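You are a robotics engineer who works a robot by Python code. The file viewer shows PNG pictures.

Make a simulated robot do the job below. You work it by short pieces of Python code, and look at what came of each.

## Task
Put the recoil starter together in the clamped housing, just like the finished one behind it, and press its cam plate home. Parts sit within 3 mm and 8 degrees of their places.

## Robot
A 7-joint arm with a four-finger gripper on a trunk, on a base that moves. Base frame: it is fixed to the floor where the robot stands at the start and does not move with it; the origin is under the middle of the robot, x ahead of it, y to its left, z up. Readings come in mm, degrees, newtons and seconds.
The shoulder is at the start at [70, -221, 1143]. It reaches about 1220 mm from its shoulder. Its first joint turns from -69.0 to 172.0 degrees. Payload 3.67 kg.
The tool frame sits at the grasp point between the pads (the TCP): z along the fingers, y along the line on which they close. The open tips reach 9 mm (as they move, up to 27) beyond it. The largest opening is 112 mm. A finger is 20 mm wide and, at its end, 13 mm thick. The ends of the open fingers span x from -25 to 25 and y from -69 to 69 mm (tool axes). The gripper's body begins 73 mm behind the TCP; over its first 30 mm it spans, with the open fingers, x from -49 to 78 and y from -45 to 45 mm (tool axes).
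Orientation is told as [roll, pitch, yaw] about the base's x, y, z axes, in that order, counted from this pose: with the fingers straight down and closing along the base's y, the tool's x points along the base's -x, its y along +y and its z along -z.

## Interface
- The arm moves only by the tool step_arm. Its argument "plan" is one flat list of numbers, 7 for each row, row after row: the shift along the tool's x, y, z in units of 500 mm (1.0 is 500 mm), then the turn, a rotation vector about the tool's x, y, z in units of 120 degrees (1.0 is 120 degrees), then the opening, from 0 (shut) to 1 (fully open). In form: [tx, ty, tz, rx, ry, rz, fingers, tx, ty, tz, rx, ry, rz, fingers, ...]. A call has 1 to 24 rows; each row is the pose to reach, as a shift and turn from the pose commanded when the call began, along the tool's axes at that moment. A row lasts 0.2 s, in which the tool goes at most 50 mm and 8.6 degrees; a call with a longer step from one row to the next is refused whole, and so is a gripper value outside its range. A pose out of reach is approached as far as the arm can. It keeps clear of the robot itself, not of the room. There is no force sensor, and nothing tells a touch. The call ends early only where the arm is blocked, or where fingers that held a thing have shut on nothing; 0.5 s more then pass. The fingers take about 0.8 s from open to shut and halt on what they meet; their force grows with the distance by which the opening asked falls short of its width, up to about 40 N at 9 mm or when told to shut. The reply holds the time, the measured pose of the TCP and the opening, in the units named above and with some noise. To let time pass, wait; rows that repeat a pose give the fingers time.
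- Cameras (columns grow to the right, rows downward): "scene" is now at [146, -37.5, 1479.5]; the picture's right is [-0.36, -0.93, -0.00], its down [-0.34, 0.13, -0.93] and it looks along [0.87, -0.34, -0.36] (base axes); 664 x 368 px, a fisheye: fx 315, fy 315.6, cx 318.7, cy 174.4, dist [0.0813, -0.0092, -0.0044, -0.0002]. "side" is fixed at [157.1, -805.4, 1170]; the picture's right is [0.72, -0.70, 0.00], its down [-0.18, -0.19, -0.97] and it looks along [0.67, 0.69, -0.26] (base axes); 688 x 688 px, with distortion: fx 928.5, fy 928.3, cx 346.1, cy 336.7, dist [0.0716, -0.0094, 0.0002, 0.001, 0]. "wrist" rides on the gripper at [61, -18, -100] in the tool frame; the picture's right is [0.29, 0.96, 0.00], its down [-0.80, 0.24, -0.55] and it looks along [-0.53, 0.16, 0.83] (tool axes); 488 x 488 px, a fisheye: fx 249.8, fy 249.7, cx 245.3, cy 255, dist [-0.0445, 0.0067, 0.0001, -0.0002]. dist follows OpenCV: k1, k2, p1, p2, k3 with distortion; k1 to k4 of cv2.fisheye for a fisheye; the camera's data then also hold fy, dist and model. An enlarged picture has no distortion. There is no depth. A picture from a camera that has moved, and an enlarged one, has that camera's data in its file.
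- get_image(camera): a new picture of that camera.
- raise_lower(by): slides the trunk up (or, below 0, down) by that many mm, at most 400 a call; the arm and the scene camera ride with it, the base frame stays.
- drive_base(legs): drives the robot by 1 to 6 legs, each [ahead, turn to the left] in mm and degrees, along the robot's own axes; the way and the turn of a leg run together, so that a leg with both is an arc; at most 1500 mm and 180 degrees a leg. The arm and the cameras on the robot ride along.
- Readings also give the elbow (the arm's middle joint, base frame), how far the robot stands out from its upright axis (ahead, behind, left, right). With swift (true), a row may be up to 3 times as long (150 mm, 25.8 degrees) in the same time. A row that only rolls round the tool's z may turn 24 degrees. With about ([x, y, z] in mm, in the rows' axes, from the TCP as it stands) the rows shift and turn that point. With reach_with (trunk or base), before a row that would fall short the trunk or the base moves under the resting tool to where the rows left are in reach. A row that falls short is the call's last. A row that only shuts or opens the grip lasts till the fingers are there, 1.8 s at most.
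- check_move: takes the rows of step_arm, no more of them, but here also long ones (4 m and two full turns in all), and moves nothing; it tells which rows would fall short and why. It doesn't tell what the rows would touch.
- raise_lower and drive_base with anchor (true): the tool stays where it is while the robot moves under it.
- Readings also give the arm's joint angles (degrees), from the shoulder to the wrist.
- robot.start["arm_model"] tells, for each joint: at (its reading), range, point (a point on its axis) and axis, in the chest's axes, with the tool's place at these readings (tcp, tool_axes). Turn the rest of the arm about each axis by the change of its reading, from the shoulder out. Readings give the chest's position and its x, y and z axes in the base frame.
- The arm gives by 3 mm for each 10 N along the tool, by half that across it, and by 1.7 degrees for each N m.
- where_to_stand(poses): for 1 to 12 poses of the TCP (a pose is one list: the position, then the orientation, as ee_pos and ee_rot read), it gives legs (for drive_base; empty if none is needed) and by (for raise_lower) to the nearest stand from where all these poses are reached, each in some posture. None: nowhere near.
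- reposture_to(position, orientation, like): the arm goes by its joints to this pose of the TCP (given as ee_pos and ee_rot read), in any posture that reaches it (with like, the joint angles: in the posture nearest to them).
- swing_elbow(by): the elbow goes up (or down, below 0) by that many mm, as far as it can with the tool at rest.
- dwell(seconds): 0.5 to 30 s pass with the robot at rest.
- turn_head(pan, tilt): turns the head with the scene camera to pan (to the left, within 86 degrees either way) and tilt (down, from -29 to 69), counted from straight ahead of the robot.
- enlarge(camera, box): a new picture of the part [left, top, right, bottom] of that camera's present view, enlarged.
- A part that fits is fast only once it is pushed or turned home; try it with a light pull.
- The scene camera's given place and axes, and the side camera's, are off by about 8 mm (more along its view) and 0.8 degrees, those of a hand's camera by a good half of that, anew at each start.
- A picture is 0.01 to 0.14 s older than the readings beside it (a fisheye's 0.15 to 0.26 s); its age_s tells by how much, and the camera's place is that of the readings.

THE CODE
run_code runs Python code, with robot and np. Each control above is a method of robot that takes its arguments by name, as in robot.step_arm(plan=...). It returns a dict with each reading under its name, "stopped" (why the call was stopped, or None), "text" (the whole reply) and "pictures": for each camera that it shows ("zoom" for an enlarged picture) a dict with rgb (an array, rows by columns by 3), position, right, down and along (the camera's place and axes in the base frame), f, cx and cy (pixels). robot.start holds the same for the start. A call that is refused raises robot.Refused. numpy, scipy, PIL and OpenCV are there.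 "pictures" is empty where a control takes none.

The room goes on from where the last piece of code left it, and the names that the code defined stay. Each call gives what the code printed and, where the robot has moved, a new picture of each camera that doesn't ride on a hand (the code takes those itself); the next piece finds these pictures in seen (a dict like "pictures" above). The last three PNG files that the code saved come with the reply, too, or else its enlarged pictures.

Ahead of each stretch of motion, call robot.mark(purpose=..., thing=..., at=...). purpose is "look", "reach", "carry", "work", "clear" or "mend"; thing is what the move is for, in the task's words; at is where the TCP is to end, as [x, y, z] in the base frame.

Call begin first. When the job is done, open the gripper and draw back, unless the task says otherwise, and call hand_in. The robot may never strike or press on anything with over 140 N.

Request:
begin()

```text
The code runs in /workdir/runs/start0.
time: 0.0
ee_pos: [527.9, -510.0, 1064.4]
ee_rot: [-0.1, 0.0, 0.1]
finger_gap: 112.0
joint angles: [142.0, -15.0, -54.3, 120.7, -131.9, 56.3, 104.1]
elbow: [400.3, -114.7, 1532.5]
trunk travel left (down, up): [-591.0, 249.0]
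robot x, y, heading: [1.5, -4.9, 0.2]
stands out: [583.0, 280.0, 300.0, 588.0]
chest position: [0.8, 0.1, 1143.3]
chest axes: [[1.0, 0.0, -0.0002], [0.0, 1.0, 0.0003], [0.0002, -0.0003, 1.0]]
head pan, tilt: [-21.1, 21.3]
at 0 s; pictures: scene, side
```

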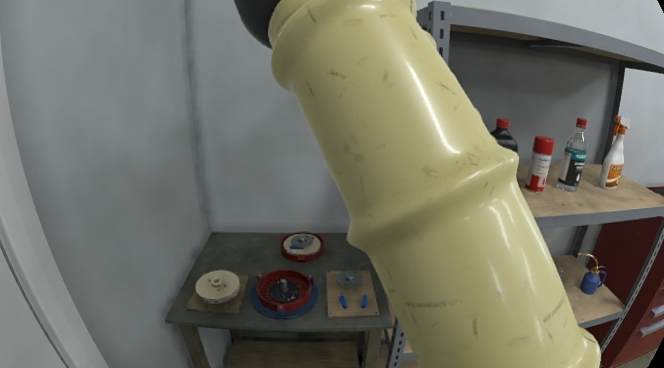

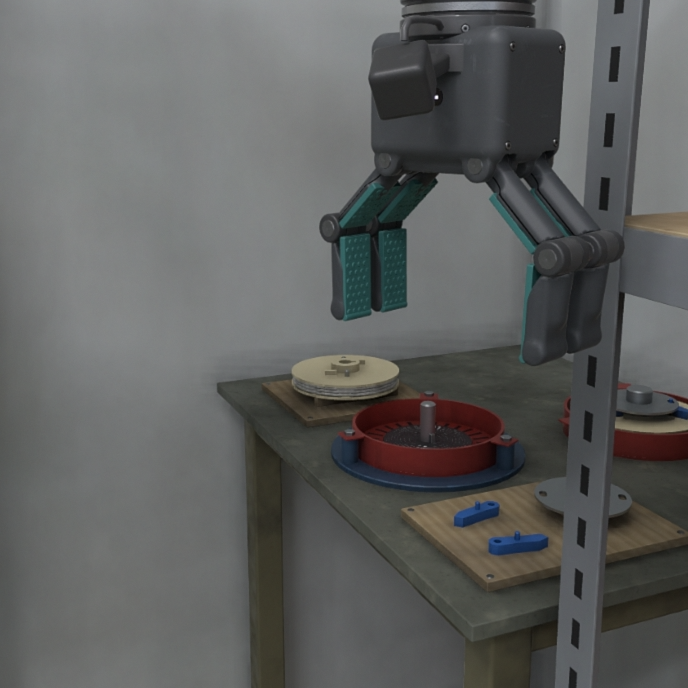

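```python
import os, json
from PIL import Image
print(robot.start.keys())
print(robot.start['arm_model'])
for k,p in robot.start['pictures'].items():
    print(k,{a:b for a,b in p.items() if a!='rgb'})
r1=robot.enlarge(camera='scene',box=[270,220,335,275])
r2=robot.enlarge(camera='scene',box=[185,255,255,320])
r3=robot.enlarge(camera='scene',box=[245,255,325,325])
print(r1['text'])
print({a:b for a,b in r1['pictures']['zoom'].items() if a!='rgb'}, r1['pictures']['zoom']['rgb'].shape)
```

```text
dict_keys(['stopped', 'text', 'time', 'ee_pos', 'ee_rot', 'finger_gap', 'joint angles', 'elbow', 'trunk travel left (down, up)', 'robot x, y, heading', 'stands out', 'chest position', 'chest axes', 'head pan, tilt', 'pictures', 'arm_model'])
{'at': [142.03, -14.97, -54.31, 120.7, -131.95, 56.27, 104.12], 'range': [[-66.0, 170.0], [-23.0, 147.0], [-147.0, 147.0], [2.0, 144.0], [-164.0, 164.0], [-115.0, 115.0], [-172.0, 172.0]], 'point': [[69.8, -135.8, 0.1], [69.8, -221.1, 0.2], [162.5, -180.8, 119.0], [400.3, -115.4, 389.2], [461.2, -245.8, 324.3], [527.5, -509.1, 143.1], [527.5, -509.1, 88.1]], 'axis': [[0.0, -1.0, 0.0003], [0.7885, -0.0002, -0.6151], [0.5942, 0.2585, 0.7616], [0.5477, 0.5634, -0.6185], [0.2031, -0.8067, -0.5549], [0.9698, 0.244, 0.0003], [0.0004, -0.0004, -1.0]], 'slides': [False, False, False, False, False, False, False], 'tcp': [527.6, -509.2, -78.4], 'tool_axes': [[-1.0, -0.0001, -0.0004], [-0.0001, 1.0, -0.0004], [0.0004, -0.0004, -1.0]]}
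scene {'position': array([ 146. ,  -37.5, 1479.5]), 'right': array([-3.606e-01, -9.327e-01, -2.000e-04]), 'down': array([-0.3384,  0.1311, -0.9318]), 'along': array([ 0.8692, -0.336 , -0.3629]), 'f': 315.0, 'cx': 318.7, 'cy': 174.4, 'fy': 315.6, 'dist': array([ 0.0813, -0.0092, -0.0044, -0.0002]), 'model': 'fisheye', 'age_s': 0.196}
wrist {'position': array([ 467.5, -527.8, 1161.8]), 'right': array([-2.871e-01,  9.579e-01,  7.000e-04]), 'down': array([0.7984, 0.2389, 0.5528]), 'along': array([ 0.5293,  0.1593, -0.8334]), 'f': 249.8, 'cx': 245.3, 'cy': 255.0, 'fy': 249.7, 'dist': array([-0.0445,  0.0067,  0.0001, -0.0002]), 'model': 'fisheye', 'age_s': 0.215}
side {'position': array([ 157.1, -805.4, 1170. ]), 'right': array([ 0.7177, -0.6963,  0.    ]), 'down': array([-0.1796, -0.1852, -0.9662]), 'along': array([ 0.6728,  0.6934, -0.258 ]), 'f': 928.5, 'cx': 346.1, 'cy': 336.7, 'fy': 928.3, 'dist': array([ 0.0716, -0.0094,  0.0002,  0.001 ,  0.    ]), 'model': 'radial', 'age_s': 0.06}
7.86 times; it has an f, cx and cy of its own
{'position': array([ 146. ,  -37.5, 1479.5]), 'right': array([-3.606e-01, -9.327e-01, -2.000e-04]), 'down': array([-0.3384,  0.1311, -0.9318]), 'along': array([ 0.8692, -0.336 , -0.3629]), 'f': 2477.0, 'cx': 463.5, 'cy': -255.8, 'age_s': 0.196} (664, 664, 3)
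at 0 s; pictures: 002_zoom.png, 003_zoom.png, 004_zoom.png
```

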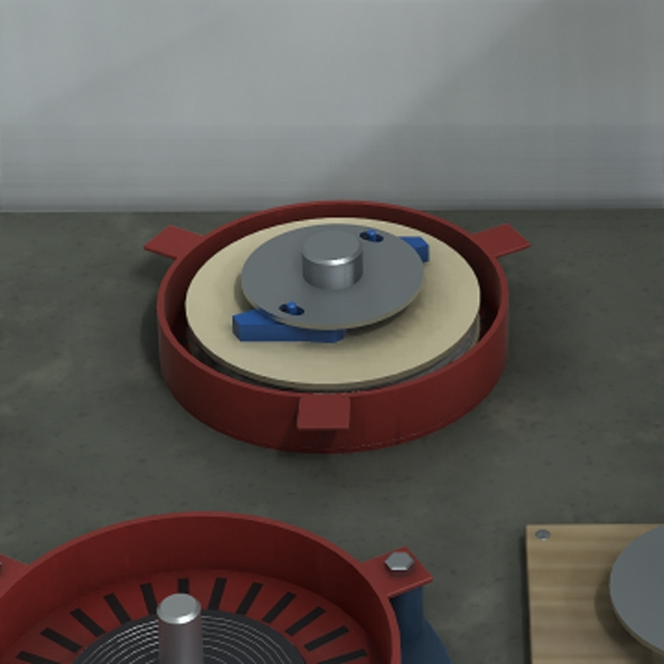

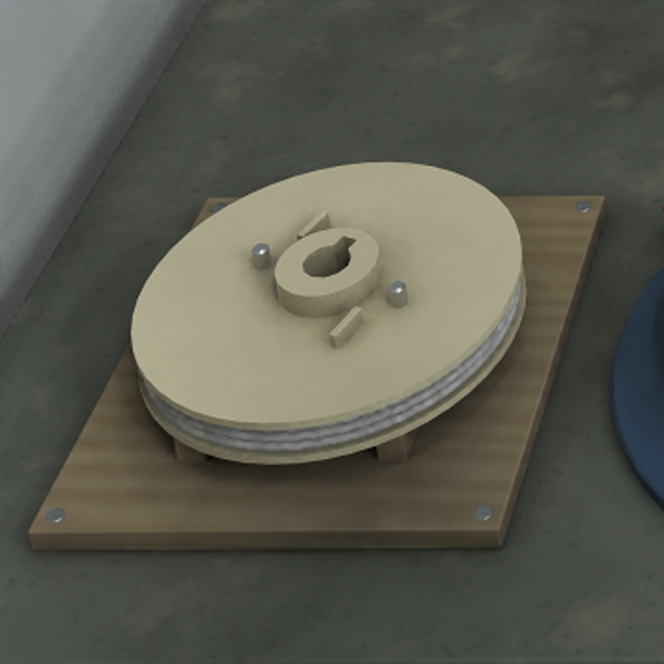

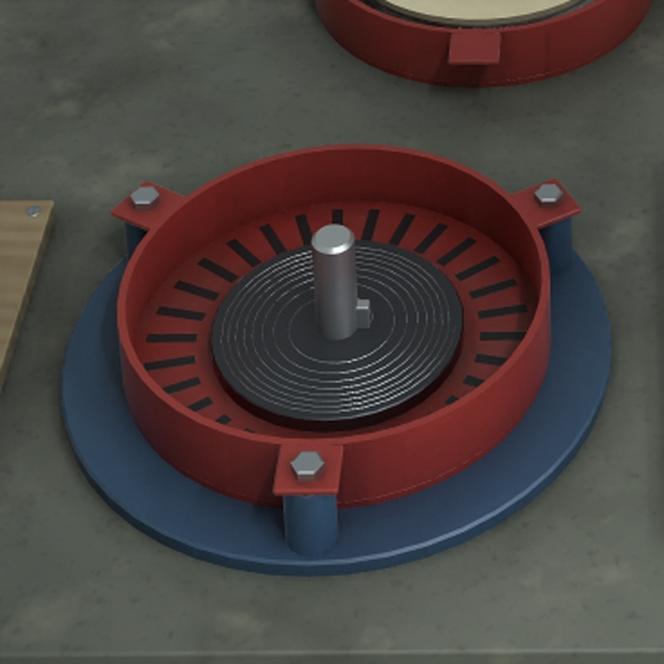

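```python
Z={}
Z['s_model']=r1['pictures']['zoom'];Z['s_pul']=r2['pictures']['zoom'];Z['s_hous']=r3['pictures']['zoom']
def zoom(name,cam,box):
    r=robot.enlarge(camera=cam,box=box); Z[name]=r['pictures']['zoom']; print(name,r['text'],Z[name]['rgb'].shape); return Z[name]
zoom('s_parts','scene',[322,265,382,325])
zoom('d_parts','side',[440,470,560,590])
zoom('d_plate','side',[520,440,640,560])
```

```text
s_parts 7.86 times; it has an f, cx and cy of its own (664, 664, 3)
d_parts 5.76 times; it has an f, cx and cy of its own (688, 688, 3)
d_plate 5.76 times; it has an f, cx and cy of its own (688, 688, 3)
at 0 s; pictures: 005_zoom.png, 006_zoom.png, 007_zoom.png
```

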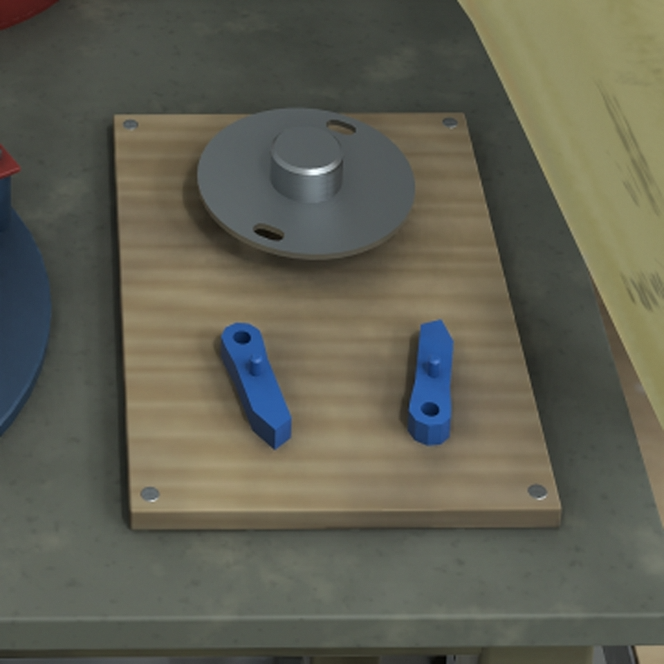

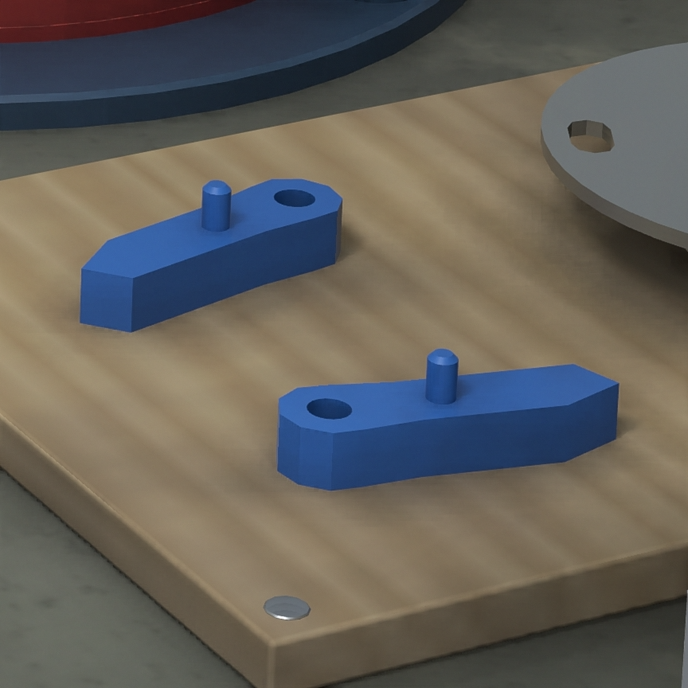

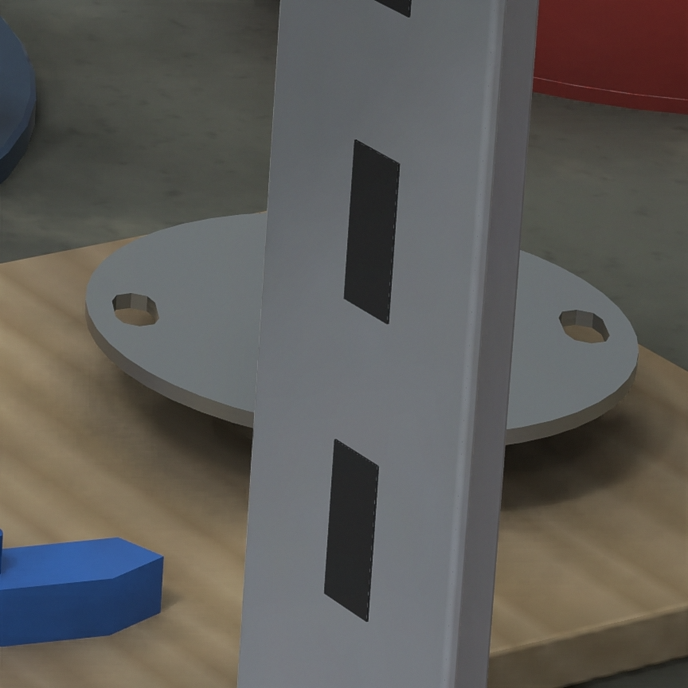

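```python
zoom('d_pul','side',[285,320,405,440])
zoom('d_hous','side',[365,365,490,490])
zoom('d_model','side',[568,350,688,470])
```

```text
d_pul 5.73 times; it has an f, cx and cy of its own (688, 688, 3)
d_hous 5.51 times; it has an f, cx and cy of its own (688, 688, 3)
d_model 5.76 times; it has an f, cx and cy of its own (688, 688, 3)
at 0 s; pictures: 008_zoom.png, 009_zoom.png, 010_zoom.png
```

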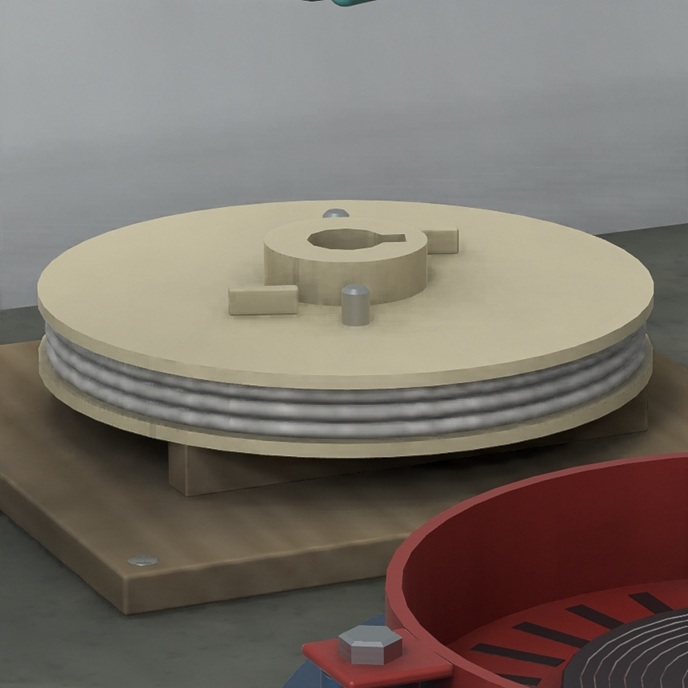

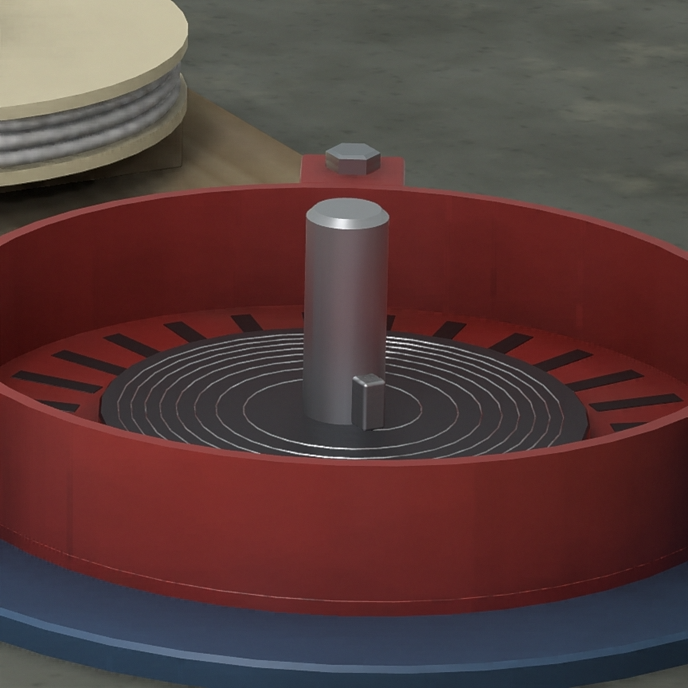

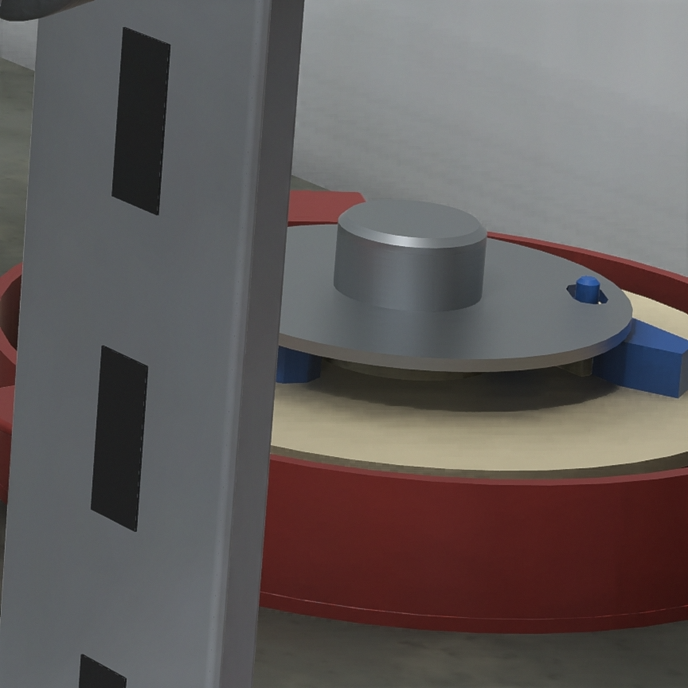

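```python
import cv2
from scipy.spatial.transform import Rotation as Rot
from scipy.optimize import least_squares
r=robot.get_image(camera='wrist'); W0=r['pictures']['wrist']
Image.fromarray(W0['rgb']).resize((976,976),Image.LANCZOS).save('w0.png')
def ray(p,uv):
    u,v=uv
    fy=p.get('fy',p['f'])
    K=np.array([[p['f'],0,p['cx']],[0,fy,p['cy']],[0,0,1.]])
    if 'dist' in p:
        pt=np.array([[[u,v]]],float)
        if p['model']=='fisheye': n=cv2.fisheye.undistortPoints(pt,K,np.array(p['dist'],float))[0,0]
        else: n=cv2.undistortPoints(pt,K,np.array(p['dist'],float))[0,0]
    else: n=np.array([(u-p['cx'])/p['f'],(v-p['cy'])/fy])
    d=n[0]*np.array(p['right'])+n[1]*np.array(p['down'])+np.array(p['along'])
    return np.array(p['position'],float),d/np.linalg.norm(d)
def tri(obs):
    A=np.zeros((3,3));b=np.zeros(3);rs=[]
    for p,uv in obs:
        o,d=ray(p,uv);M=np.eye(3)-np.outer(d,d);A+=M;b+=M@o;rs.append((o,M))
    X=np.linalg.solve(A,b)
    return X,[round(float(np.linalg.norm(M@(X-o))),1) for o,M in rs]
def onz(p,uv,z):
    o,d=ray(p,uv);return o+d*(z-o[2])/d[2]
np.set_printoptions(precision=2,suppress=True)
print('post top',tri([(Z['s_hous'],(333,237)),(Z['d_hous'],(347,209))]))
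print('pul hub',tri([(Z['s_pul'],(327,261)),(Z['d_pul'],(346,239))]))
print('pin near',tri([(Z['s_pul'],(398,287)),(Z['d_pul'],(356,288))]))
print('pin far',tri([(Z['s_pul'],(260,249)),(Z['d_pul'],(336,212))]))
print('pawlA hole',tri([(Z['s_parts'],(242,337)),(Z['d_parts'],(294,198))]))
print('pawlB hole',tri([(Z['s_parts'],(430,409)),(Z['d_parts'],(329,409))]))
print('screw',tri([(Z['s_parts'],(537,492)),(Z['d_parts'],(286,607))]))
print('model knob',tri([(Z['s_model'],(332,246)),(Z['d_model'],(412,219))]))
```

```text
post top (array([ 863.97, -202.87,  853.57]), [3.0, 3.0])
pul hub (array([932.38,  -8.89, 844.33]), [4.2, 4.2])
pin near (array([912.49, -32.04, 842.11]), [3.7, 3.7])
pin far (array([951.26,  13.89, 841.81]), [4.1, 4.1])
pawlA hole (array([ 774.  , -353.79,  817.59]), [1.5, 1.5])
pawlB hole (array([ 720.08, -400.45,  818.17]), [0.8, 0.8])
screw (array([ 682.92, -421.26,  809.68]), [0.2, 0.2])
model knob (array([1069.76, -329.76,  853.72]), [3.7, 3.7])
at 0 s; pictures: w0.png
```

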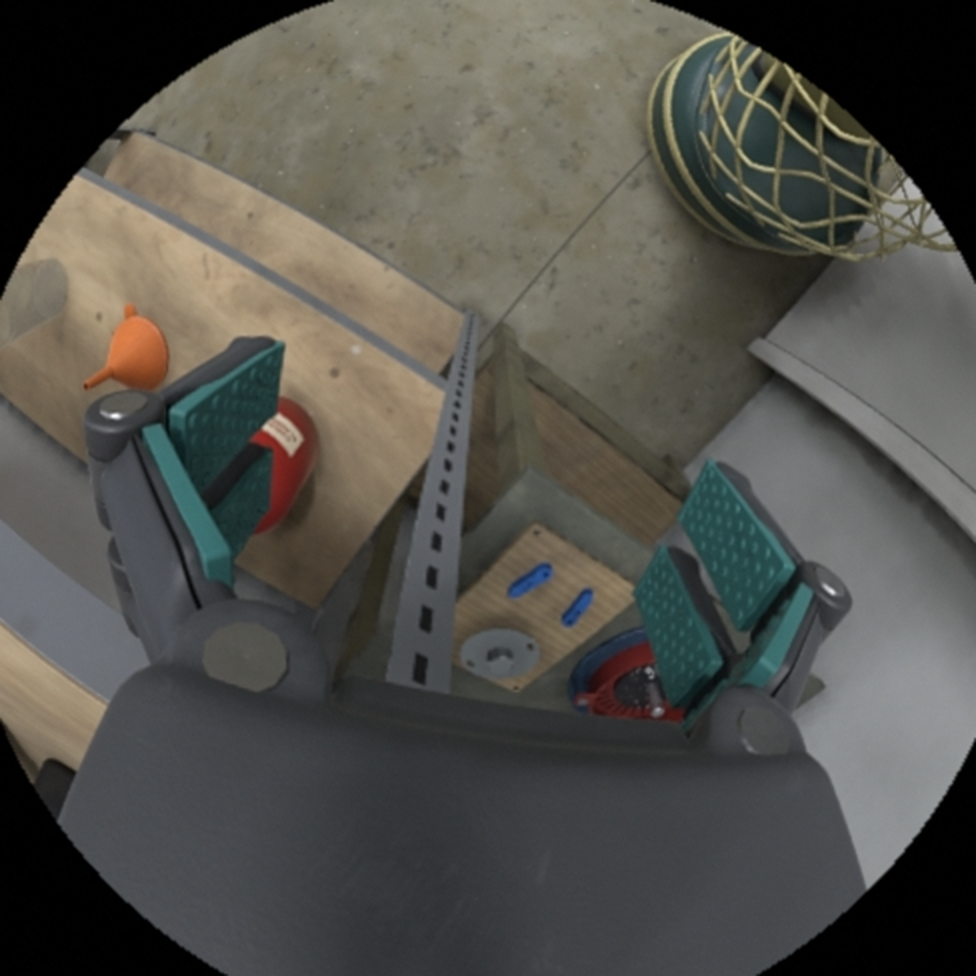

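```python
zoom('w_parts','wrist',[215,250,325,360])
zoom('w_post','wrist',[170,230,290,350])
zoom('s_shelf','scene',[370,0,500,130])
print({a:b for a,b in Z['w_parts'].items() if a!='rgb'})
```

```text
w_parts 3.97 times; it has an f, cx and cy of its own (488, 488, 3)
w_post 3.73 times; it has an f, cx and cy of its own (488, 488, 3)
s_shelf 4.00 times; it has an f, cx and cy of its own (664, 664, 3)
{'position': array([ 467.5, -527.8, 1161.8]), 'right': array([-0.29,  0.96,  0.  ]), 'down': array([0.8 , 0.24, 0.55]), 'along': array([ 0.53,  0.16, -0.83]), 'f': 991.3, 'cx': 131.4, 'cy': 20.2, 'age_s': 0.215}
at 0 s; pictures: 012_zoom.png, 013_zoom.png, 014_zoom.png
```

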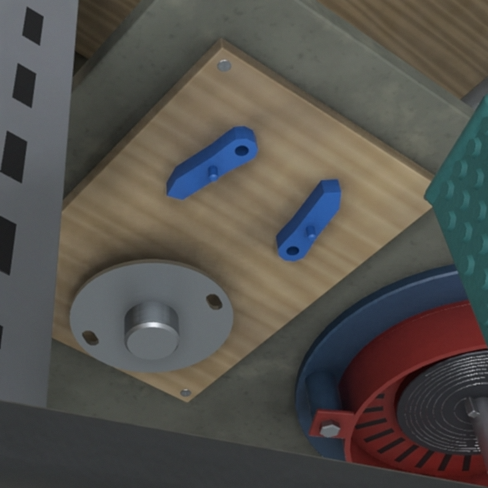

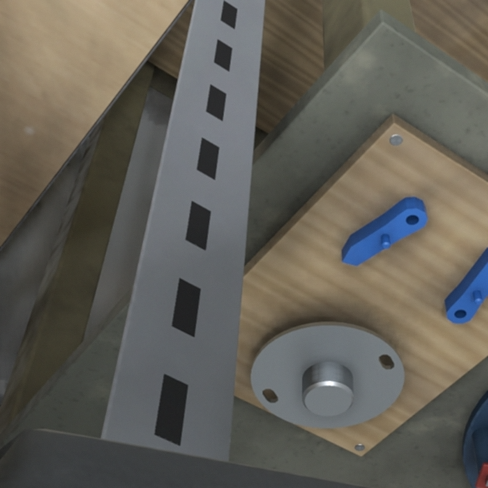

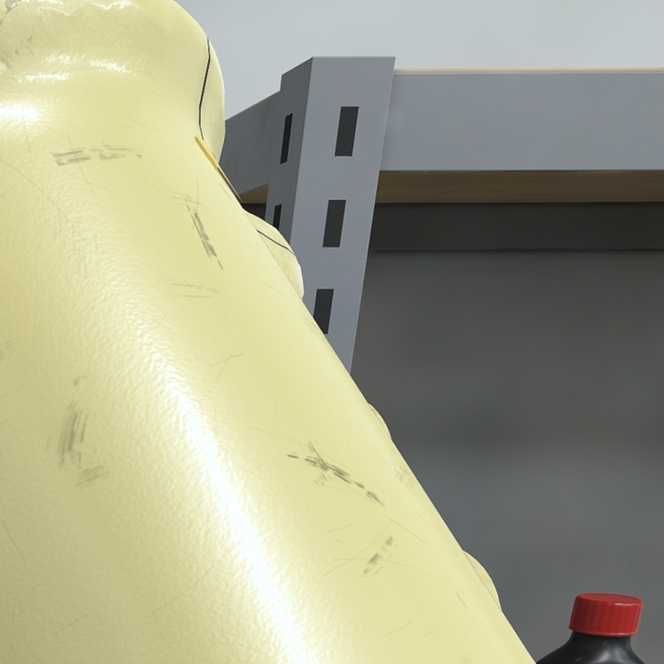

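```python
S0=robot.start['pictures']['scene'];D0=robot.start['pictures']['side']
def tri2(obs):
    A=np.zeros((2,2));b=np.zeros(2);rs=[]
    for p,uv in obs:
        o,d=ray(p,uv);o=o[:2];d=d[:2]/np.linalg.norm(d[:2]);M=np.eye(2)-np.outer(d,d);A+=M;b+=M@o;rs.append((o,M))
    X=np.linalg.solve(A,b)
    return X,[round(float(np.linalg.norm(M@(X-o))),1) for o,M in rs]
print('upright front-left corner',tri2([(Z['s_shelf'],(312,60)),(D0,(583,300)),(Z['w_post'],(245,250))]))
print('upright front-right corner',tri2([(Z['s_shelf'],(394,60)),(D0,(614,300)),(Z['w_post'],(141,250))]))
print('side corner', ray(Z['s_shelf'],(281,75)))
print('table corner',tri([(D0,(472,628)),(Z['w_post'],(381,12))]))
print('pawlB hole',tri([(Z['s_parts'],(430,409)),(Z['d_parts'],(329,409)),(Z['w_parts'],(241.5,150.5))]))
print('pawlA hole',tri([(Z['s_parts'],(242,337)),(Z['d_parts'],(294,198)),(Z['w_parts'],(292.5,250.5))]))
print('screw',tri([(Z['s_parts'],(537,492)),(Z['d_parts'],(286,607)),(Z['w_parts'],(224,65.5))]))
for uv in [(166,321),(211,233),(392,322)]: print(onz(S0,uv,800))
for uv in [(218,384),(472,628),(688,572)]: print(onz(D0,uv,800))
for uv in [(38,287),(654,287)]: print(onz(Z['d_pul'],uv,838))
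for uv in [(264,240),(428,240)]: print(onz(Z['d_pul'],uv,848))
```

```text
upright front-left corner (array([ 672.04, -490.12]), [0.8, 1.9, 2.3])
upright front-right corner (array([ 655.92, -522.08]), [0.6, 0.9, 1.2])
side corner (array([ 146. ,  -37.5, 1479.5]), array([ 0.76, -0.63,  0.16]))
table corner (array([ 648.94, -435.68,  787.13]), [3.4, 3.4])
pawlB hole (array([ 725.68, -398.72,  819.99]), [5.4, 5.3, 10.0])
pawlA hole (array([ 778.79, -352.62,  819.86]), [4.2, 5.9, 9.4])
screw (array([ 689.36, -419.24,  810.8 ]), [6.4, 4.8, 10.5])
[854.13 157.85 800.  ]
[1312.86  -11.21  800.  ]
[ 643.42 -448.88  800.  ]
[837.39 134.08 800.  ]
[ 629.58 -446.25  800.  ]
[ 815.25 -513.12  800.  ]
[865.17  19.87 838.  ]
[959.37 -71.53 838.  ]
[900.78 -12.61 848.  ]
[925.83 -36.91 848.  ]
at 0 s; pictures: none, as the robot has not moved
```

```python
from PIL import ImageDraw
def crop(p,box,fn,scale=None,pts=None,lines=None,gain=1.0,grid=True):
    im=Image.fromarray(np.clip(p['rgb'].astype(float)*gain,0,255).astype(np.uint8)).crop(box)
    if scale is None: scale=max(1,int(1000/max(im.size)))
    im=im.resize((im.size[0]*scale,im.size[1]*scale),Image.BICUBIC)
    d=ImageDraw.Draw(im)
    T=lambda u,v:((u-box[0]+.5)*scale-.5,(v-box[1]+.5)*scale-.5)
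    st=10 if scale>=4 else (20 if scale>=2 else 50)
    if grid:
      for u in range((box[0]//st+1)*st,box[2],st):
        x,_=T(u,0);d.line([x,0,x,6],fill='yellow');d.text((x-8,7),str(u),fill='yellow')
        for v in range((box[1]//st+1)*st,box[3],st):
            x,y=T(u,v);d.point([x,y],fill='yellow')
      for v in range((box[1]//st+1)*st,box[3],st):
        _,y=T(0,v);d.line([0,y,6,y],fill='yellow');d.text((8,y-5),str(v),fill='yellow')
    for q in (pts if pts is not None else []):
        x,y=T(*q);d.ellipse([x-2,y-2,x+2,y+2],outline='red')
    for i,L in enumerate(lines or []):
        c='red'
        if isinstance(L,tuple): L,c=L
        d.line([T(*q) for q in L],fill=c,width=1)
    im.save(fn)
crop(Z['d_pul'],(220,195,470,335),'a.png')
crop(Z['s_pul'],(240,200,420,355),'b.png')
crop(Z['s_model'],(220,210,440,355),'c.png')
```

```text
at 0 s; pictures: a.png, b.png, c.png
```

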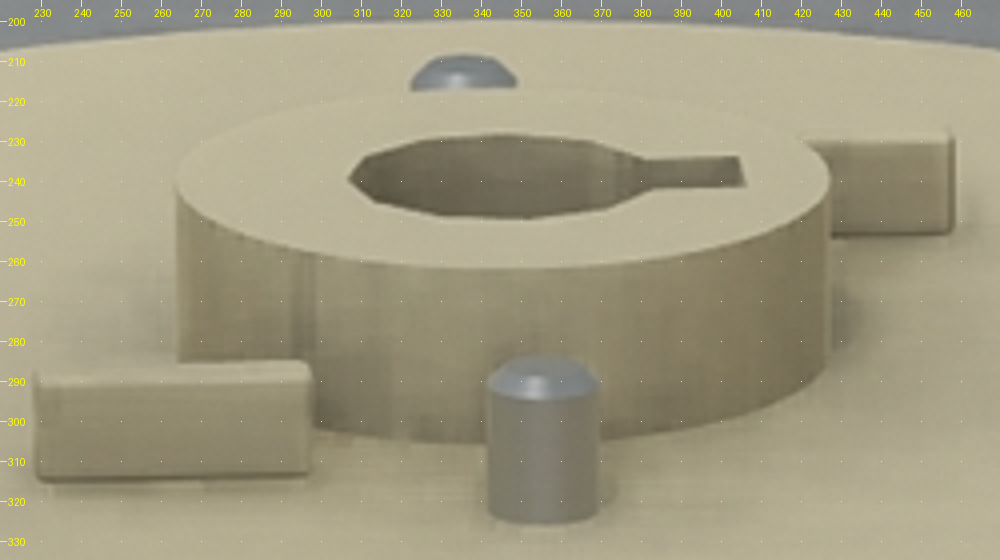

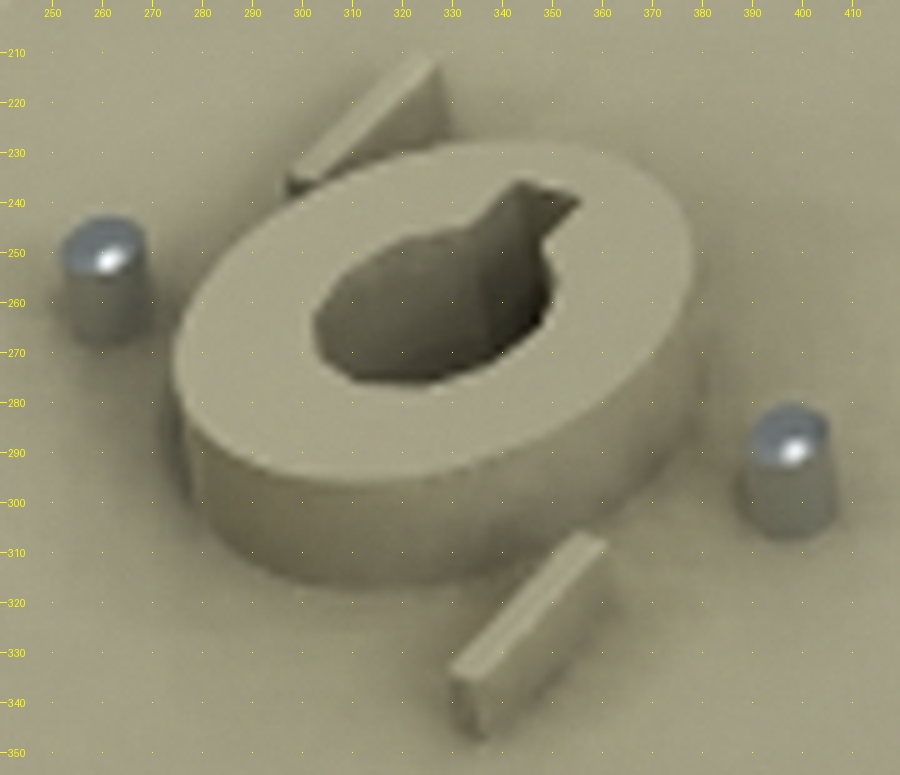

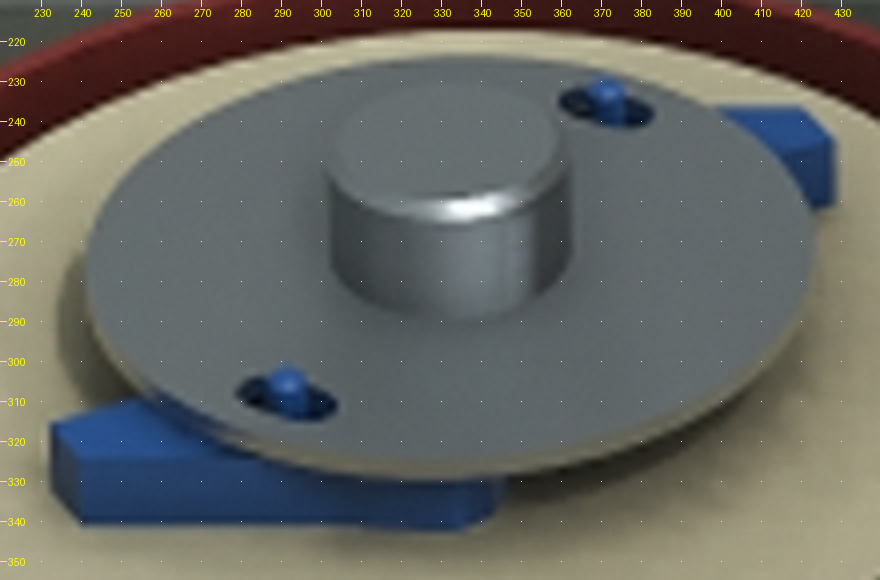

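```python
zoom('d_l1','side',[395,415,525,545])
zoom('d_l2','side',[262,365,392,495])
zoom('w_p2','wrist',[245,255,320,330])
```

```text
d_l1 5.31 times; it has an f, cx and cy of its own (688, 688, 3)
d_l2 5.30 times; it has an f, cx and cy of its own (688, 688, 3)
w_p2 6.05 times; it has an f, cx and cy of its own (488, 488, 3)
at 0 s; pictures: 015_zoom.png, 016_zoom.png, 017_zoom.png
```

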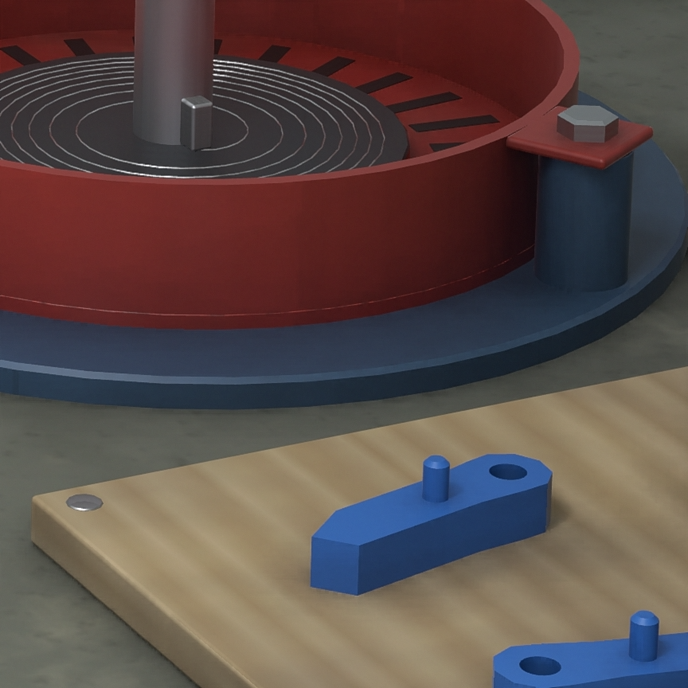

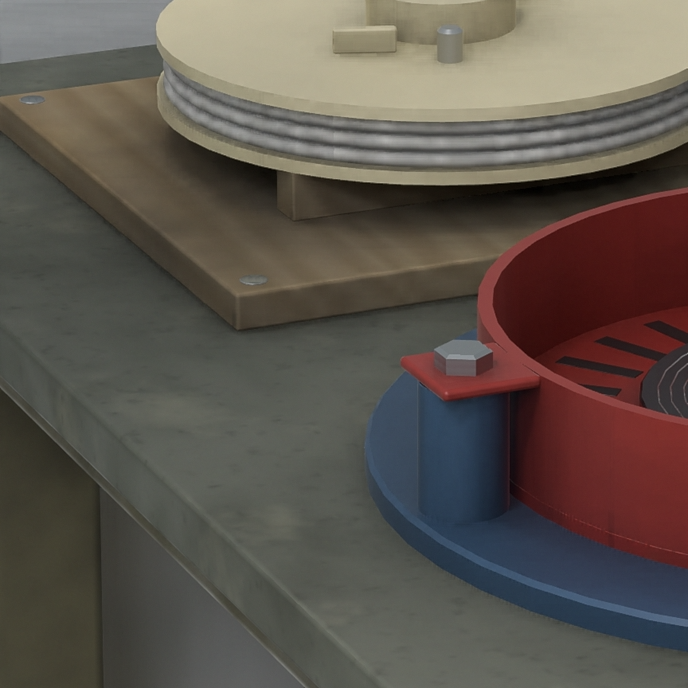

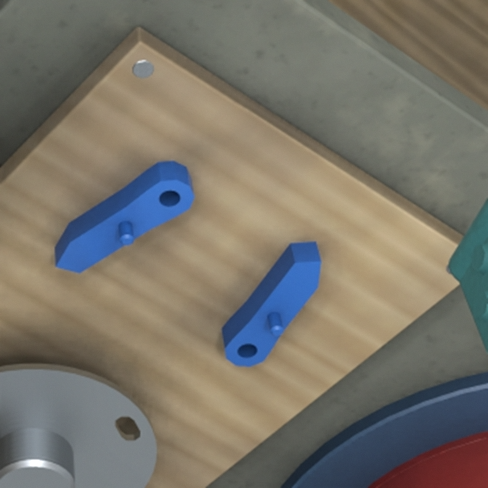

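```python
for i in range(3):
    r=robot.get_image(camera='wrist'); p=r['pictures']['wrist']
    print([k for k in r.keys()],r['text'],p['position'],np.round(p['along'],4).tolist(),np.round(p['right'],4).tolist())
OBS=[]  # (pic, point, uv, sigma)
def ob(pic,**kw):
    for k,v in kw.items(): OBS.append((pic,k,v[:2],v[2] if len(v)>2 else 1.0))
ob('s_hous',post=(333,237.5),bF=(308,463),bL=(144.5,193),bR=(549,190.5),p3=(32,211))
ob('d_hous',post=(347.5,208),bL=(353,151))
ob('d_l1',bR=(588,115),q1=(85,502))
ob('d_l2',bF=(463,350),p1=(32,99.5),p2=(252.5,280))
ob('s_pul',p1=(55.5,515),p2=(484.5,513.5),p3=(584,207),hub=(326.3,261.5),pinN=(397.6,285.3),pinF=(260.3,247.7),k1=(343.3,235.5),k2=(356,239.7))
ob('d_pul',hub=(345.5,238.8),pinN=(355.3,286),pinF=(335.6,210.3),k1=(404,233.5),k2=(406,241.3))
ob('s_parts',q1=(149.5,494),q2=(537,492),q3=(449.5,122),q4=(130.5,124.5),Ah=(242.5,337.5),Bh=(430,409))
ob('d_parts',q2=(286.5,607),Ah=(294,198),Bh=(329,408.5))
ob('w_parts',q2=(224,65.5),q4=(185.5,392),Bh=(241.7,150.7),Ah=(292.5,250.7),bR=(330,431))
ob('w_p2',q2=(143,69),Bh=(169.5,198.7),Ah=(247.5,350.7))
ob('s_model',mk=(331.7,245),mp=(371,231))
ob('d_model',mk=(412,219.5),mp=(588,279))
ob('s_parts',sl1=(269,231.5),sl2=(341.5,126.5),ck=(307,147))
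ob('d_plate',sl1=(135,309),sl2=(584,326))
ob('w_parts',sl1=(214,301.5),sl2=(90.5,338),ck=(151.5,342))
GROUPS=[['q1','q2','q3','q4'],['p1','p2','p3'],['bF','bL','bR'],['Ah','Bh'],['pinN','pinF'],['hub','k1','k2'],['sl1','sl2']]
def camof(n): return {'s':'scene','d':'side','w':'wrist'}[n[0]]
def Rof(p):
    M=np.array([p['right'],p['down'],p['along']],float).T
    U,_,V=np.linalg.svd(M);return U@V
def corr(p,e,n=None):
    R=Rof(p);pos=np.array(p['position'],float)+R@e[:3];R=R@Rot.from_rotvec(np.radians(e[3:6])).as_matrix()
    if n is not None:
        pos=pos+n[:3];R=Rot.from_rotvec(np.radians(n[3:6])).as_matrix()@R
    q=dict(p);q.update(position=pos,right=R[:,0],down=R[:,1],along=R[:,2]);return q
def proj(p,X):
    X=np.asarray(X,float);d=X-np.array(p['position'])
    x,y,z=d@np.array(p['right']),d@np.array(p['down']),d@np.array(p['along'])
    if 'dist' in p:
        K=np.array([[p['f'],0,p['cx']],[0,p['fy'],p['cy']],[0,0,1.]]);P=np.stack([x,y,z],-1).reshape(-1,1,3)
        f=cv2.fisheye.projectPoints if p['model']=='fisheye' else cv2.projectPoints
        return f(P,np.zeros(3),np.zeros(3),K,np.array(p['dist'],float))[0].reshape(X.shape[:-1]+(2,))
    return np.stack([p['cx']+p['f']*x/z,p['cy']+p['f']*y/z],-1)
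def BA(verbose=True):
    global E,PT
    names=sorted({o[1] for o in OBS})
    X0={n:tri([(Z[o[0]],o[2]) for o in OBS if o[1]==n])[0] for n in names}
    cams=['scene','side','wrist']
    def unpack(x):
        return {c:x[6*i:6*i+6] for i,c in enumerate(cams)},{n:x[18+3*i:21+3*i] for i,n in enumerate(names)}
    def res(x):
        e,P=unpack(x);r=[]
        C={k:corr(Z[k],e[camof(k)]) for k in {o[0] for o in OBS}}
        for pic,n,uv,s in OBS: r+=list((proj(C[pic],P[n])-uv)/s/0.7)
        for g in GROUPS:
            for n in g[1:]: r.append((P[n][2]-P[g[0]][2])/0.05)
        for c in cams:
            k=0.55 if c=='wrist' else 1
            r+=list(e[c]/(k*np.array([5,5,8,.5,.5,.5])))
        return np.array(r)
    s=least_squares(res,np.r_[np.zeros(18),np.concatenate([X0[n] for n in names])])
    E,PT=unpack(s.x)
    if verbose:
        print(s.cost,E)
        for n in names: print(n,PT[n])
        rr=s.fun[:2*len(OBS)].reshape(-1,2)*.7
        for o,q in zip(OBS,rr):
            if np.abs(q).max()>1: print(o,q)
BA()
```

```text
['stopped', 'text', 'taken', 'pictures'] taken [ 467.5 -527.8 1161.8] [0.5293, 0.1593, -0.8334] [-0.2871, 0.9579, 0.0007]
['stopped', 'text', 'taken', 'pictures'] taken [ 467.5 -527.8 1161.8] [0.5293, 0.1593, -0.8334] [-0.2871, 0.9579, 0.0007]
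['stopped', 'text', 'taken', 'pictures'] taken [ 467.5 -527.8 1161.8] [0.5293, 0.1593, -0.8334] [-0.2871, 0.9579, 0.0007]
Traceback (most recent call last):
  File "code9", line 66, in <module>
    BA()
    ~~^^
  File "code9", line 44, in BA
    X0={n:tri([(Z[o[0]],o[2]) for o in OBS if o[1]==n])[0] for n in names}
          ~~~^^^^^^^^^^^^^^^^^^^^^^^^^^^^^^^^^^^^^^^^^^
  File "code4", line 22, in tri
    X=np.linalg.solve(A,b)
numpy.linalg.LinAlgError: Singular matrix
at 0 s; pictures: none, as the robot has not moved
```

```python
def init_pt(n):
    ob_=[(Z[o[0]],o[2]) for o in OBS if o[1]==n]
    if len({tuple(np.round(o[0]['position'],0)) for o in ob_})<2: return onz(ob_[0][0],ob_[0][1],810)
    return tri(ob_)[0]
def BA(verbose=True):
    global E,PT,SOL
    names=sorted({o[1] for o in OBS})
    X0={n:init_pt(n) for n in names}
    cams=['scene','side','wrist']
    def unpack(x):
        return {c:x[6*i:6*i+6] for i,c in enumerate(cams)},{n:x[18+3*i:21+3*i] for i,n in enumerate(names)}
    def res(x):
        e,P=unpack(x);r=[]
        C={k:corr(Z[k],e[camof(k)]) for k in {o[0] for o in OBS}}
        for pic,n,uv,s in OBS: r+=list((proj(C[pic],P[n])-uv)/s/0.7)
        for g in GROUPS:
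            for n in g[1:]: r.append((P[n][2]-P[g[0]][2])/0.05)
        for c in cams:
            k=0.55 if c=='wrist' else 1
            r+=list(e[c]/(k*np.array([5,5,8,.5,.5,.5])))
        return np.array(r)
    s=least_squares(res,np.r_[np.zeros(18),np.concatenate([X0[n] for n in names])]);SOL=s
    E,PT=unpack(s.x)
    sd=np.sqrt(np.diag(np.linalg.inv(s.jac.T@s.jac)));Es,Ps=unpack(sd)
    if verbose:
        print(s.cost,E,Es)
        for n in names: print(n,PT[n],Ps[n])
        rr=s.fun[:2*len(OBS)].reshape(-1,2)*.7
        for o,q in zip(OBS,rr):
            if np.abs(q).max()>1: print(o,q)
BA()
```

```text
15.847443749254687 {'scene': array([-4.62,  1.46,  7.97,  0.34, -0.75,  0.04]), 'side': array([ 2.27, -0.71, -2.56,  0.49,  0.3 ,  0.1 ]), 'wrist': array([ 0.05, -1.03, -3.19,  0.08,  0.05,  0.04])} {'scene': array([4.08, 3.42, 5.56, 0.15, 0.23, 0.15]), 'side': array([2.89, 3.2 , 4.86, 0.08, 0.21, 0.1 ]), 'wrist': array([2.39, 2.37, 3.3 , 0.19, 0.21, 0.19])}
Ah [ 795.35 -344.8   814.25] [5.09 3.32 4.79]
Bh [ 741.07 -391.94  814.24] [4.61 3.04 4.79]
bF [ 797.68 -160.51  834.97] [5.14 4.4  4.63]
bL [ 956.56 -132.94  834.97] [6.68 4.93 4.63]
bR [ 900.77 -283.65  834.97] [6.05 3.82 4.63]
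ck [ 856.82 -399.98  835.93] [5.67 3.23 4.67]
hub [952.     3.45 845.51] [6.8  6.02 4.58]
k1 [964.08  -2.99 845.52] [6.91 5.99 4.58]
k2 [960.17  -7.43 845.51] [6.86 5.94 4.58]
mk [1100.95 -320.06  850.45] [8.14 4.12 4.55]
mp [1123.57 -346.56  839.06] [8.43 4.07 4.65]
p1 [903.67  99.57 805.3 ] [6.54 6.82 4.9 ]
p2 [852.09 -38.74 805.3 ] [5.85 5.49 4.9 ]
p3 [999.47 -92.57 805.3 ] [7.31 5.35 4.9 ]
pinF [971.13  26.24 843.63] [7.03 6.26 4.6 ]
pinN [931.98 -20.07 843.63] [6.57 5.78 4.6 ]
post [ 884.69 -192.41  853.06] [5.89 4.34 4.49]
q1 [ 749.38 -289.37  805.2 ] [4.71 3.51 4.86]
q2 [ 703.54 -413.08  805.2 ] [4.31 2.91 4.86]
q3 [ 883.99 -479.35  805.2 ] [5.98 3.23 4.86]
q4 [ 929.49 -355.85  805.19] [6.42 3.57 4.86]
sl1 [ 834.06 -373.39  821.83] [5.44 3.28 4.74]
sl2 [ 878.93 -426.47  821.83] [5.89 3.22 4.74]
('s_hous', 'post', (333, 237.5), 1.0) [ 0.08 -1.04]
('s_hous', 'bL', (144.5, 193), 1.0) [-0.16  1.29]
('s_hous', 'bR', (549, 190.5), 1.0) [-0.12  1.32]
at 0 s; pictures: none, as the robot has not moved
```

```python
C=lambda n:corr(Z[n],E[camof(n)])
def zat(p,uv,xy):
    o,d=ray(p,uv);t=((np.array(xy[:2])-o[:2])@d[:2])/(d[:2]@d[:2]);return o+t*d
ang=lambda v:np.degrees(np.arctan2(v[1],v[0]))
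Rz=lambda a:Rot.from_euler('z',a,degrees=True).as_matrix()
hub=PT['hub'];pa=ang(PT['pinF']-PT['pinN']);print('pin angle',pa,np.linalg.norm(PT['pinF']-PT['pinN']),'key',ang((PT['k1']+PT['k2'])/2-hub),np.linalg.norm(PT['k1']-PT['k2']),np.linalg.norm((PT['k1']+PT['k2'])/2-hub))
ka=pa-90
loc=lambda X:Rz(-ka)@(X-hub)
d=C('d_pul');s=C('s_pul')
fl=zat(d,(355.3,321.5),PT['pinN']);print('flange',fl)
print('hub r',[loc(onz(d,uv,hub[2])) for uv in [(263.7,238.8),(427.3,238.8),(306.7,239),(345,261.5)]])
print('flange r',[loc(onz(d,uv,fl[2])) for uv in [(38,282),(654,282),(345,200),(345,376)]])
print('pin r',[loc(onz(d,uv,fl[2])) for uv in [(341.5,321.5),(369,321.5)]])
rb=[onz(d,uv,fl[2]) for uv in [(228.5,315.3),(297.5,313.7)]];print('rib base',[loc(q) for q in rb])
rt=zat(d,(297.5,288),rb[1]);print('rib top',loc(rt))
print('rib',[loc(onz(s,uv,rt[2])) for uv in [(329,333),(334.5,335.5),(361.5,308),(356,305.5),(296.5,234),(302,236),(328,212),(323,210)]])
print('thick',[loc(zat(d,uv,onz(d,(345,376),fl[2]))) for uv in [(345,388),(345,444),(345,457)]])
crop(Z['d_hous'],(290,180,410,445),'a.png',scale=4)
crop(Z['s_hous'],(290,215,400,360),'b.png',scale=6,gain=1.5)
crop(Z['d_model'],(270,190,688,420),'c.png',scale=3,gain=1.5)
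```

```text
pin angle 49.78342678508379 60.64102262829696 key -40.51485643934701 5.919626810862102 13.32612220255572
flange [931.99 -20.08 835.65]
hub r [array([-18.07,   1.2 ,   0.  ]), array([18.14, -1.52,  0.  ]), array([-8.56,  0.33,  0.  ]), array([ -1.39, -18.1 ,   0.  ])]
flange r [array([-68.19,   4.52,  -9.86]), array([68.39, -5.74, -9.86]), array([ 4.83, 67.08, -9.86]), array([ -5.18, -69.91,  -9.86])]
pin r [array([ -3.07, -30.66,  -9.86]), array([  2.88, -31.1 ,  -9.86])]
rib base [array([-27.27, -24.18,  -9.86]), array([-12.21, -24.11,  -9.86])]
rib top [-12.19 -24.11  -4.02]
rib [array([-26.77, -20.99,  -4.02]), array([-27.15, -23.63,  -4.02]), array([-12.4 , -24.07,  -4.02]), array([-12.  , -21.39,  -4.02]), array([12.29, 23.6 , -4.02]), array([12.06, 20.93, -4.02]), array([26.46, 20.25, -4.02]), array([26.77, 22.77, -4.02])]
thick [array([ -5.18, -69.91, -12.5 ]), array([ -5.19, -69.91, -24.84]), array([ -5.19, -69.91, -27.72])]
at 0 s; pictures: a.png, b.png, c.png
```

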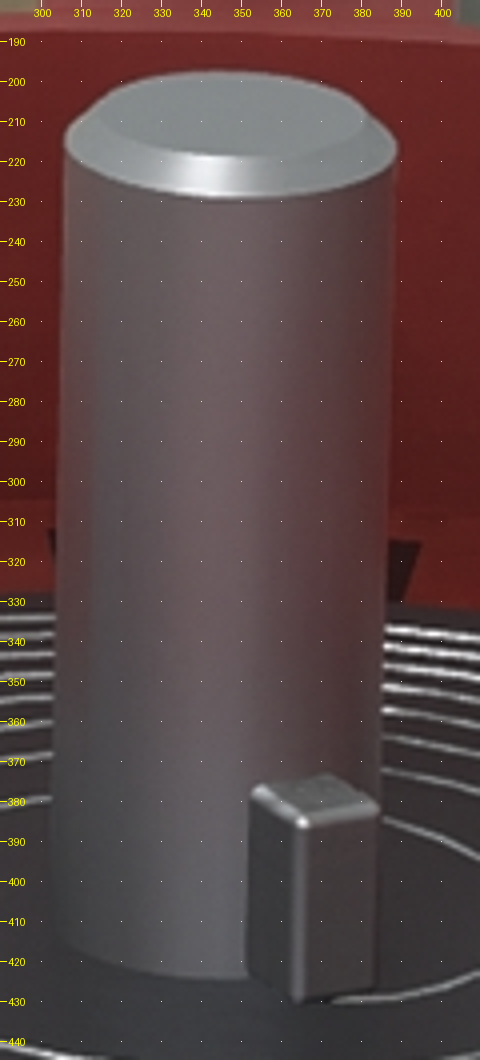

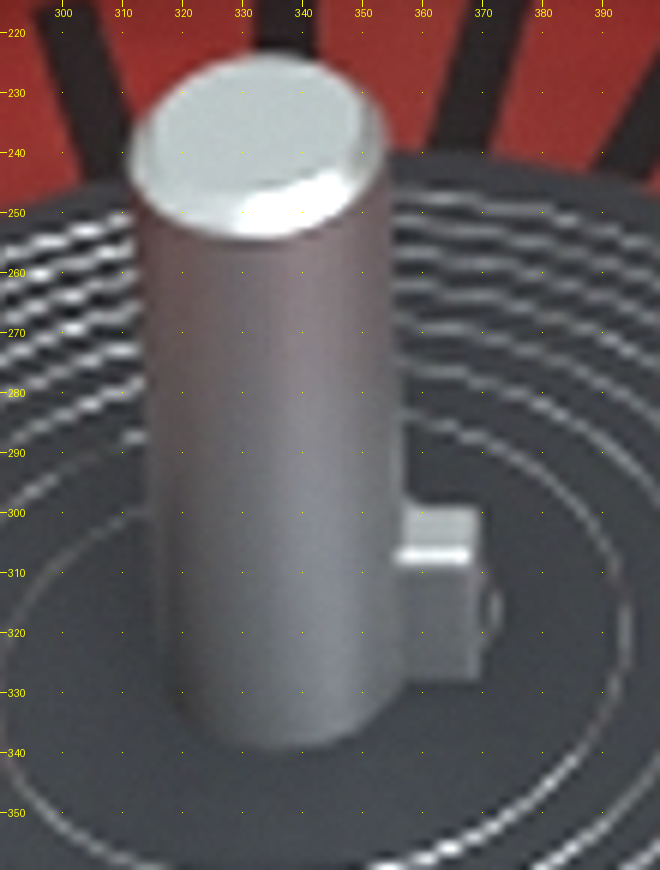

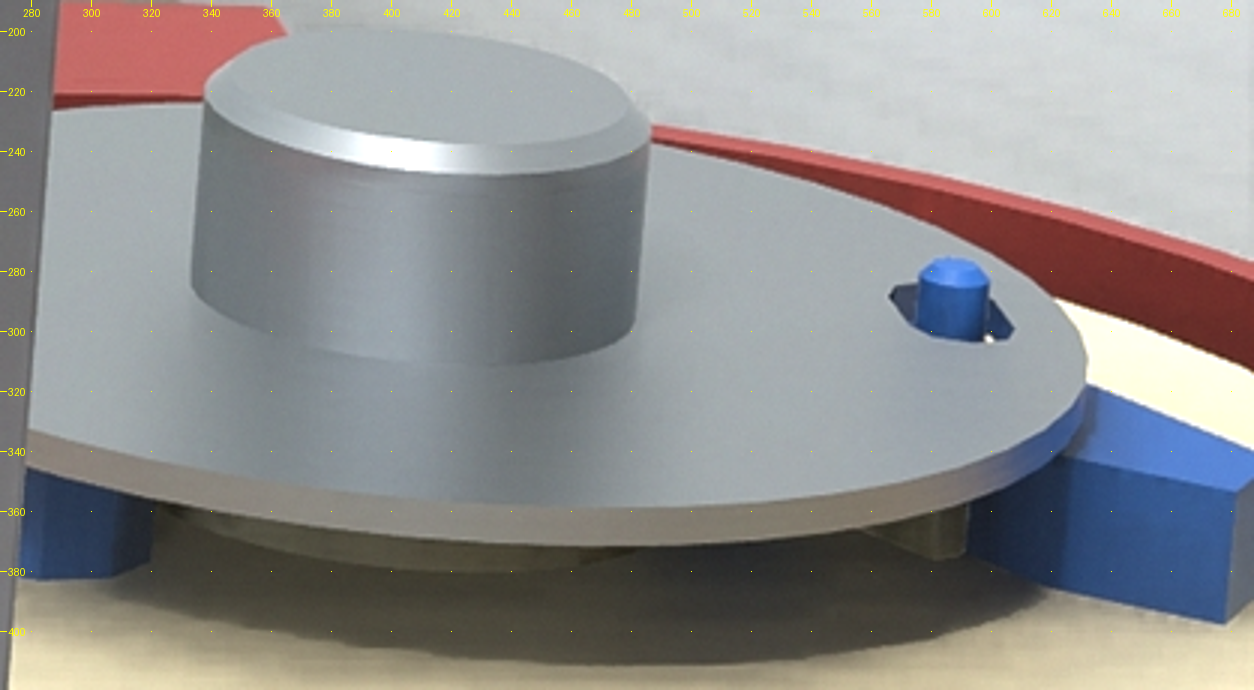

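```python
zoom('d_g1','side',[305,205,425,325])
zoom('d_g2','side',[490,225,635,370])
zoom('d_g3','side',[310,100,630,420])
d=C('d_hous');s=C('s_hous')
post=PT['post']
kt=tri([(d,(365.5,384.5)),(s,(369,307))]);print(kt)
kz=kt[0][2]
print([onz(d,uv,kz)-post for uv in [(352,377),(365.5,384.5),(384.5,381),(372,373)]])
print([onz(s,uv,kz)-post for uv in [(356,307),(369,307),(369,299),(357,299)]])
print('key base',zat(d,(364,430.5),kt[0])-post)
print('post r',[onz(d,uv,post[2]-1.5)-post for uv in [(305.7,214.5),(389,217.5)]])
```

```text
d_g1 5.74 times; it has an f, cx and cy of its own (688, 688, 3)
d_g2 4.76 times; it has an f, cx and cy of its own (688, 688, 3)
d_g3 2.16 times; it has an f, cx and cy of its own (688, 688, 3)
(array([ 878.61, -203.36,  821.22]), [0.1, 0.1])
[array([ -5.1 ,  -6.53, -31.84]), array([ -6.4 , -11.09, -31.84]), array([ -2.28, -12.42, -31.84]), array([ -0.61,  -7.82, -31.84])]
[array([ -4.11,  -6.38, -31.84]), array([ -5.87, -11.01, -31.84]), array([ -1.68, -12.14, -31.84]), array([ -0.05,  -7.85, -31.84])]
key base [ -6.19 -10.81 -41.48]
post r [array([-5.17,  6.15, -1.5 ]), array([ 5.03, -6.44, -1.5 ])]
at 0 s; pictures: 021_zoom.png, 022_zoom.png, 023_zoom.png
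```

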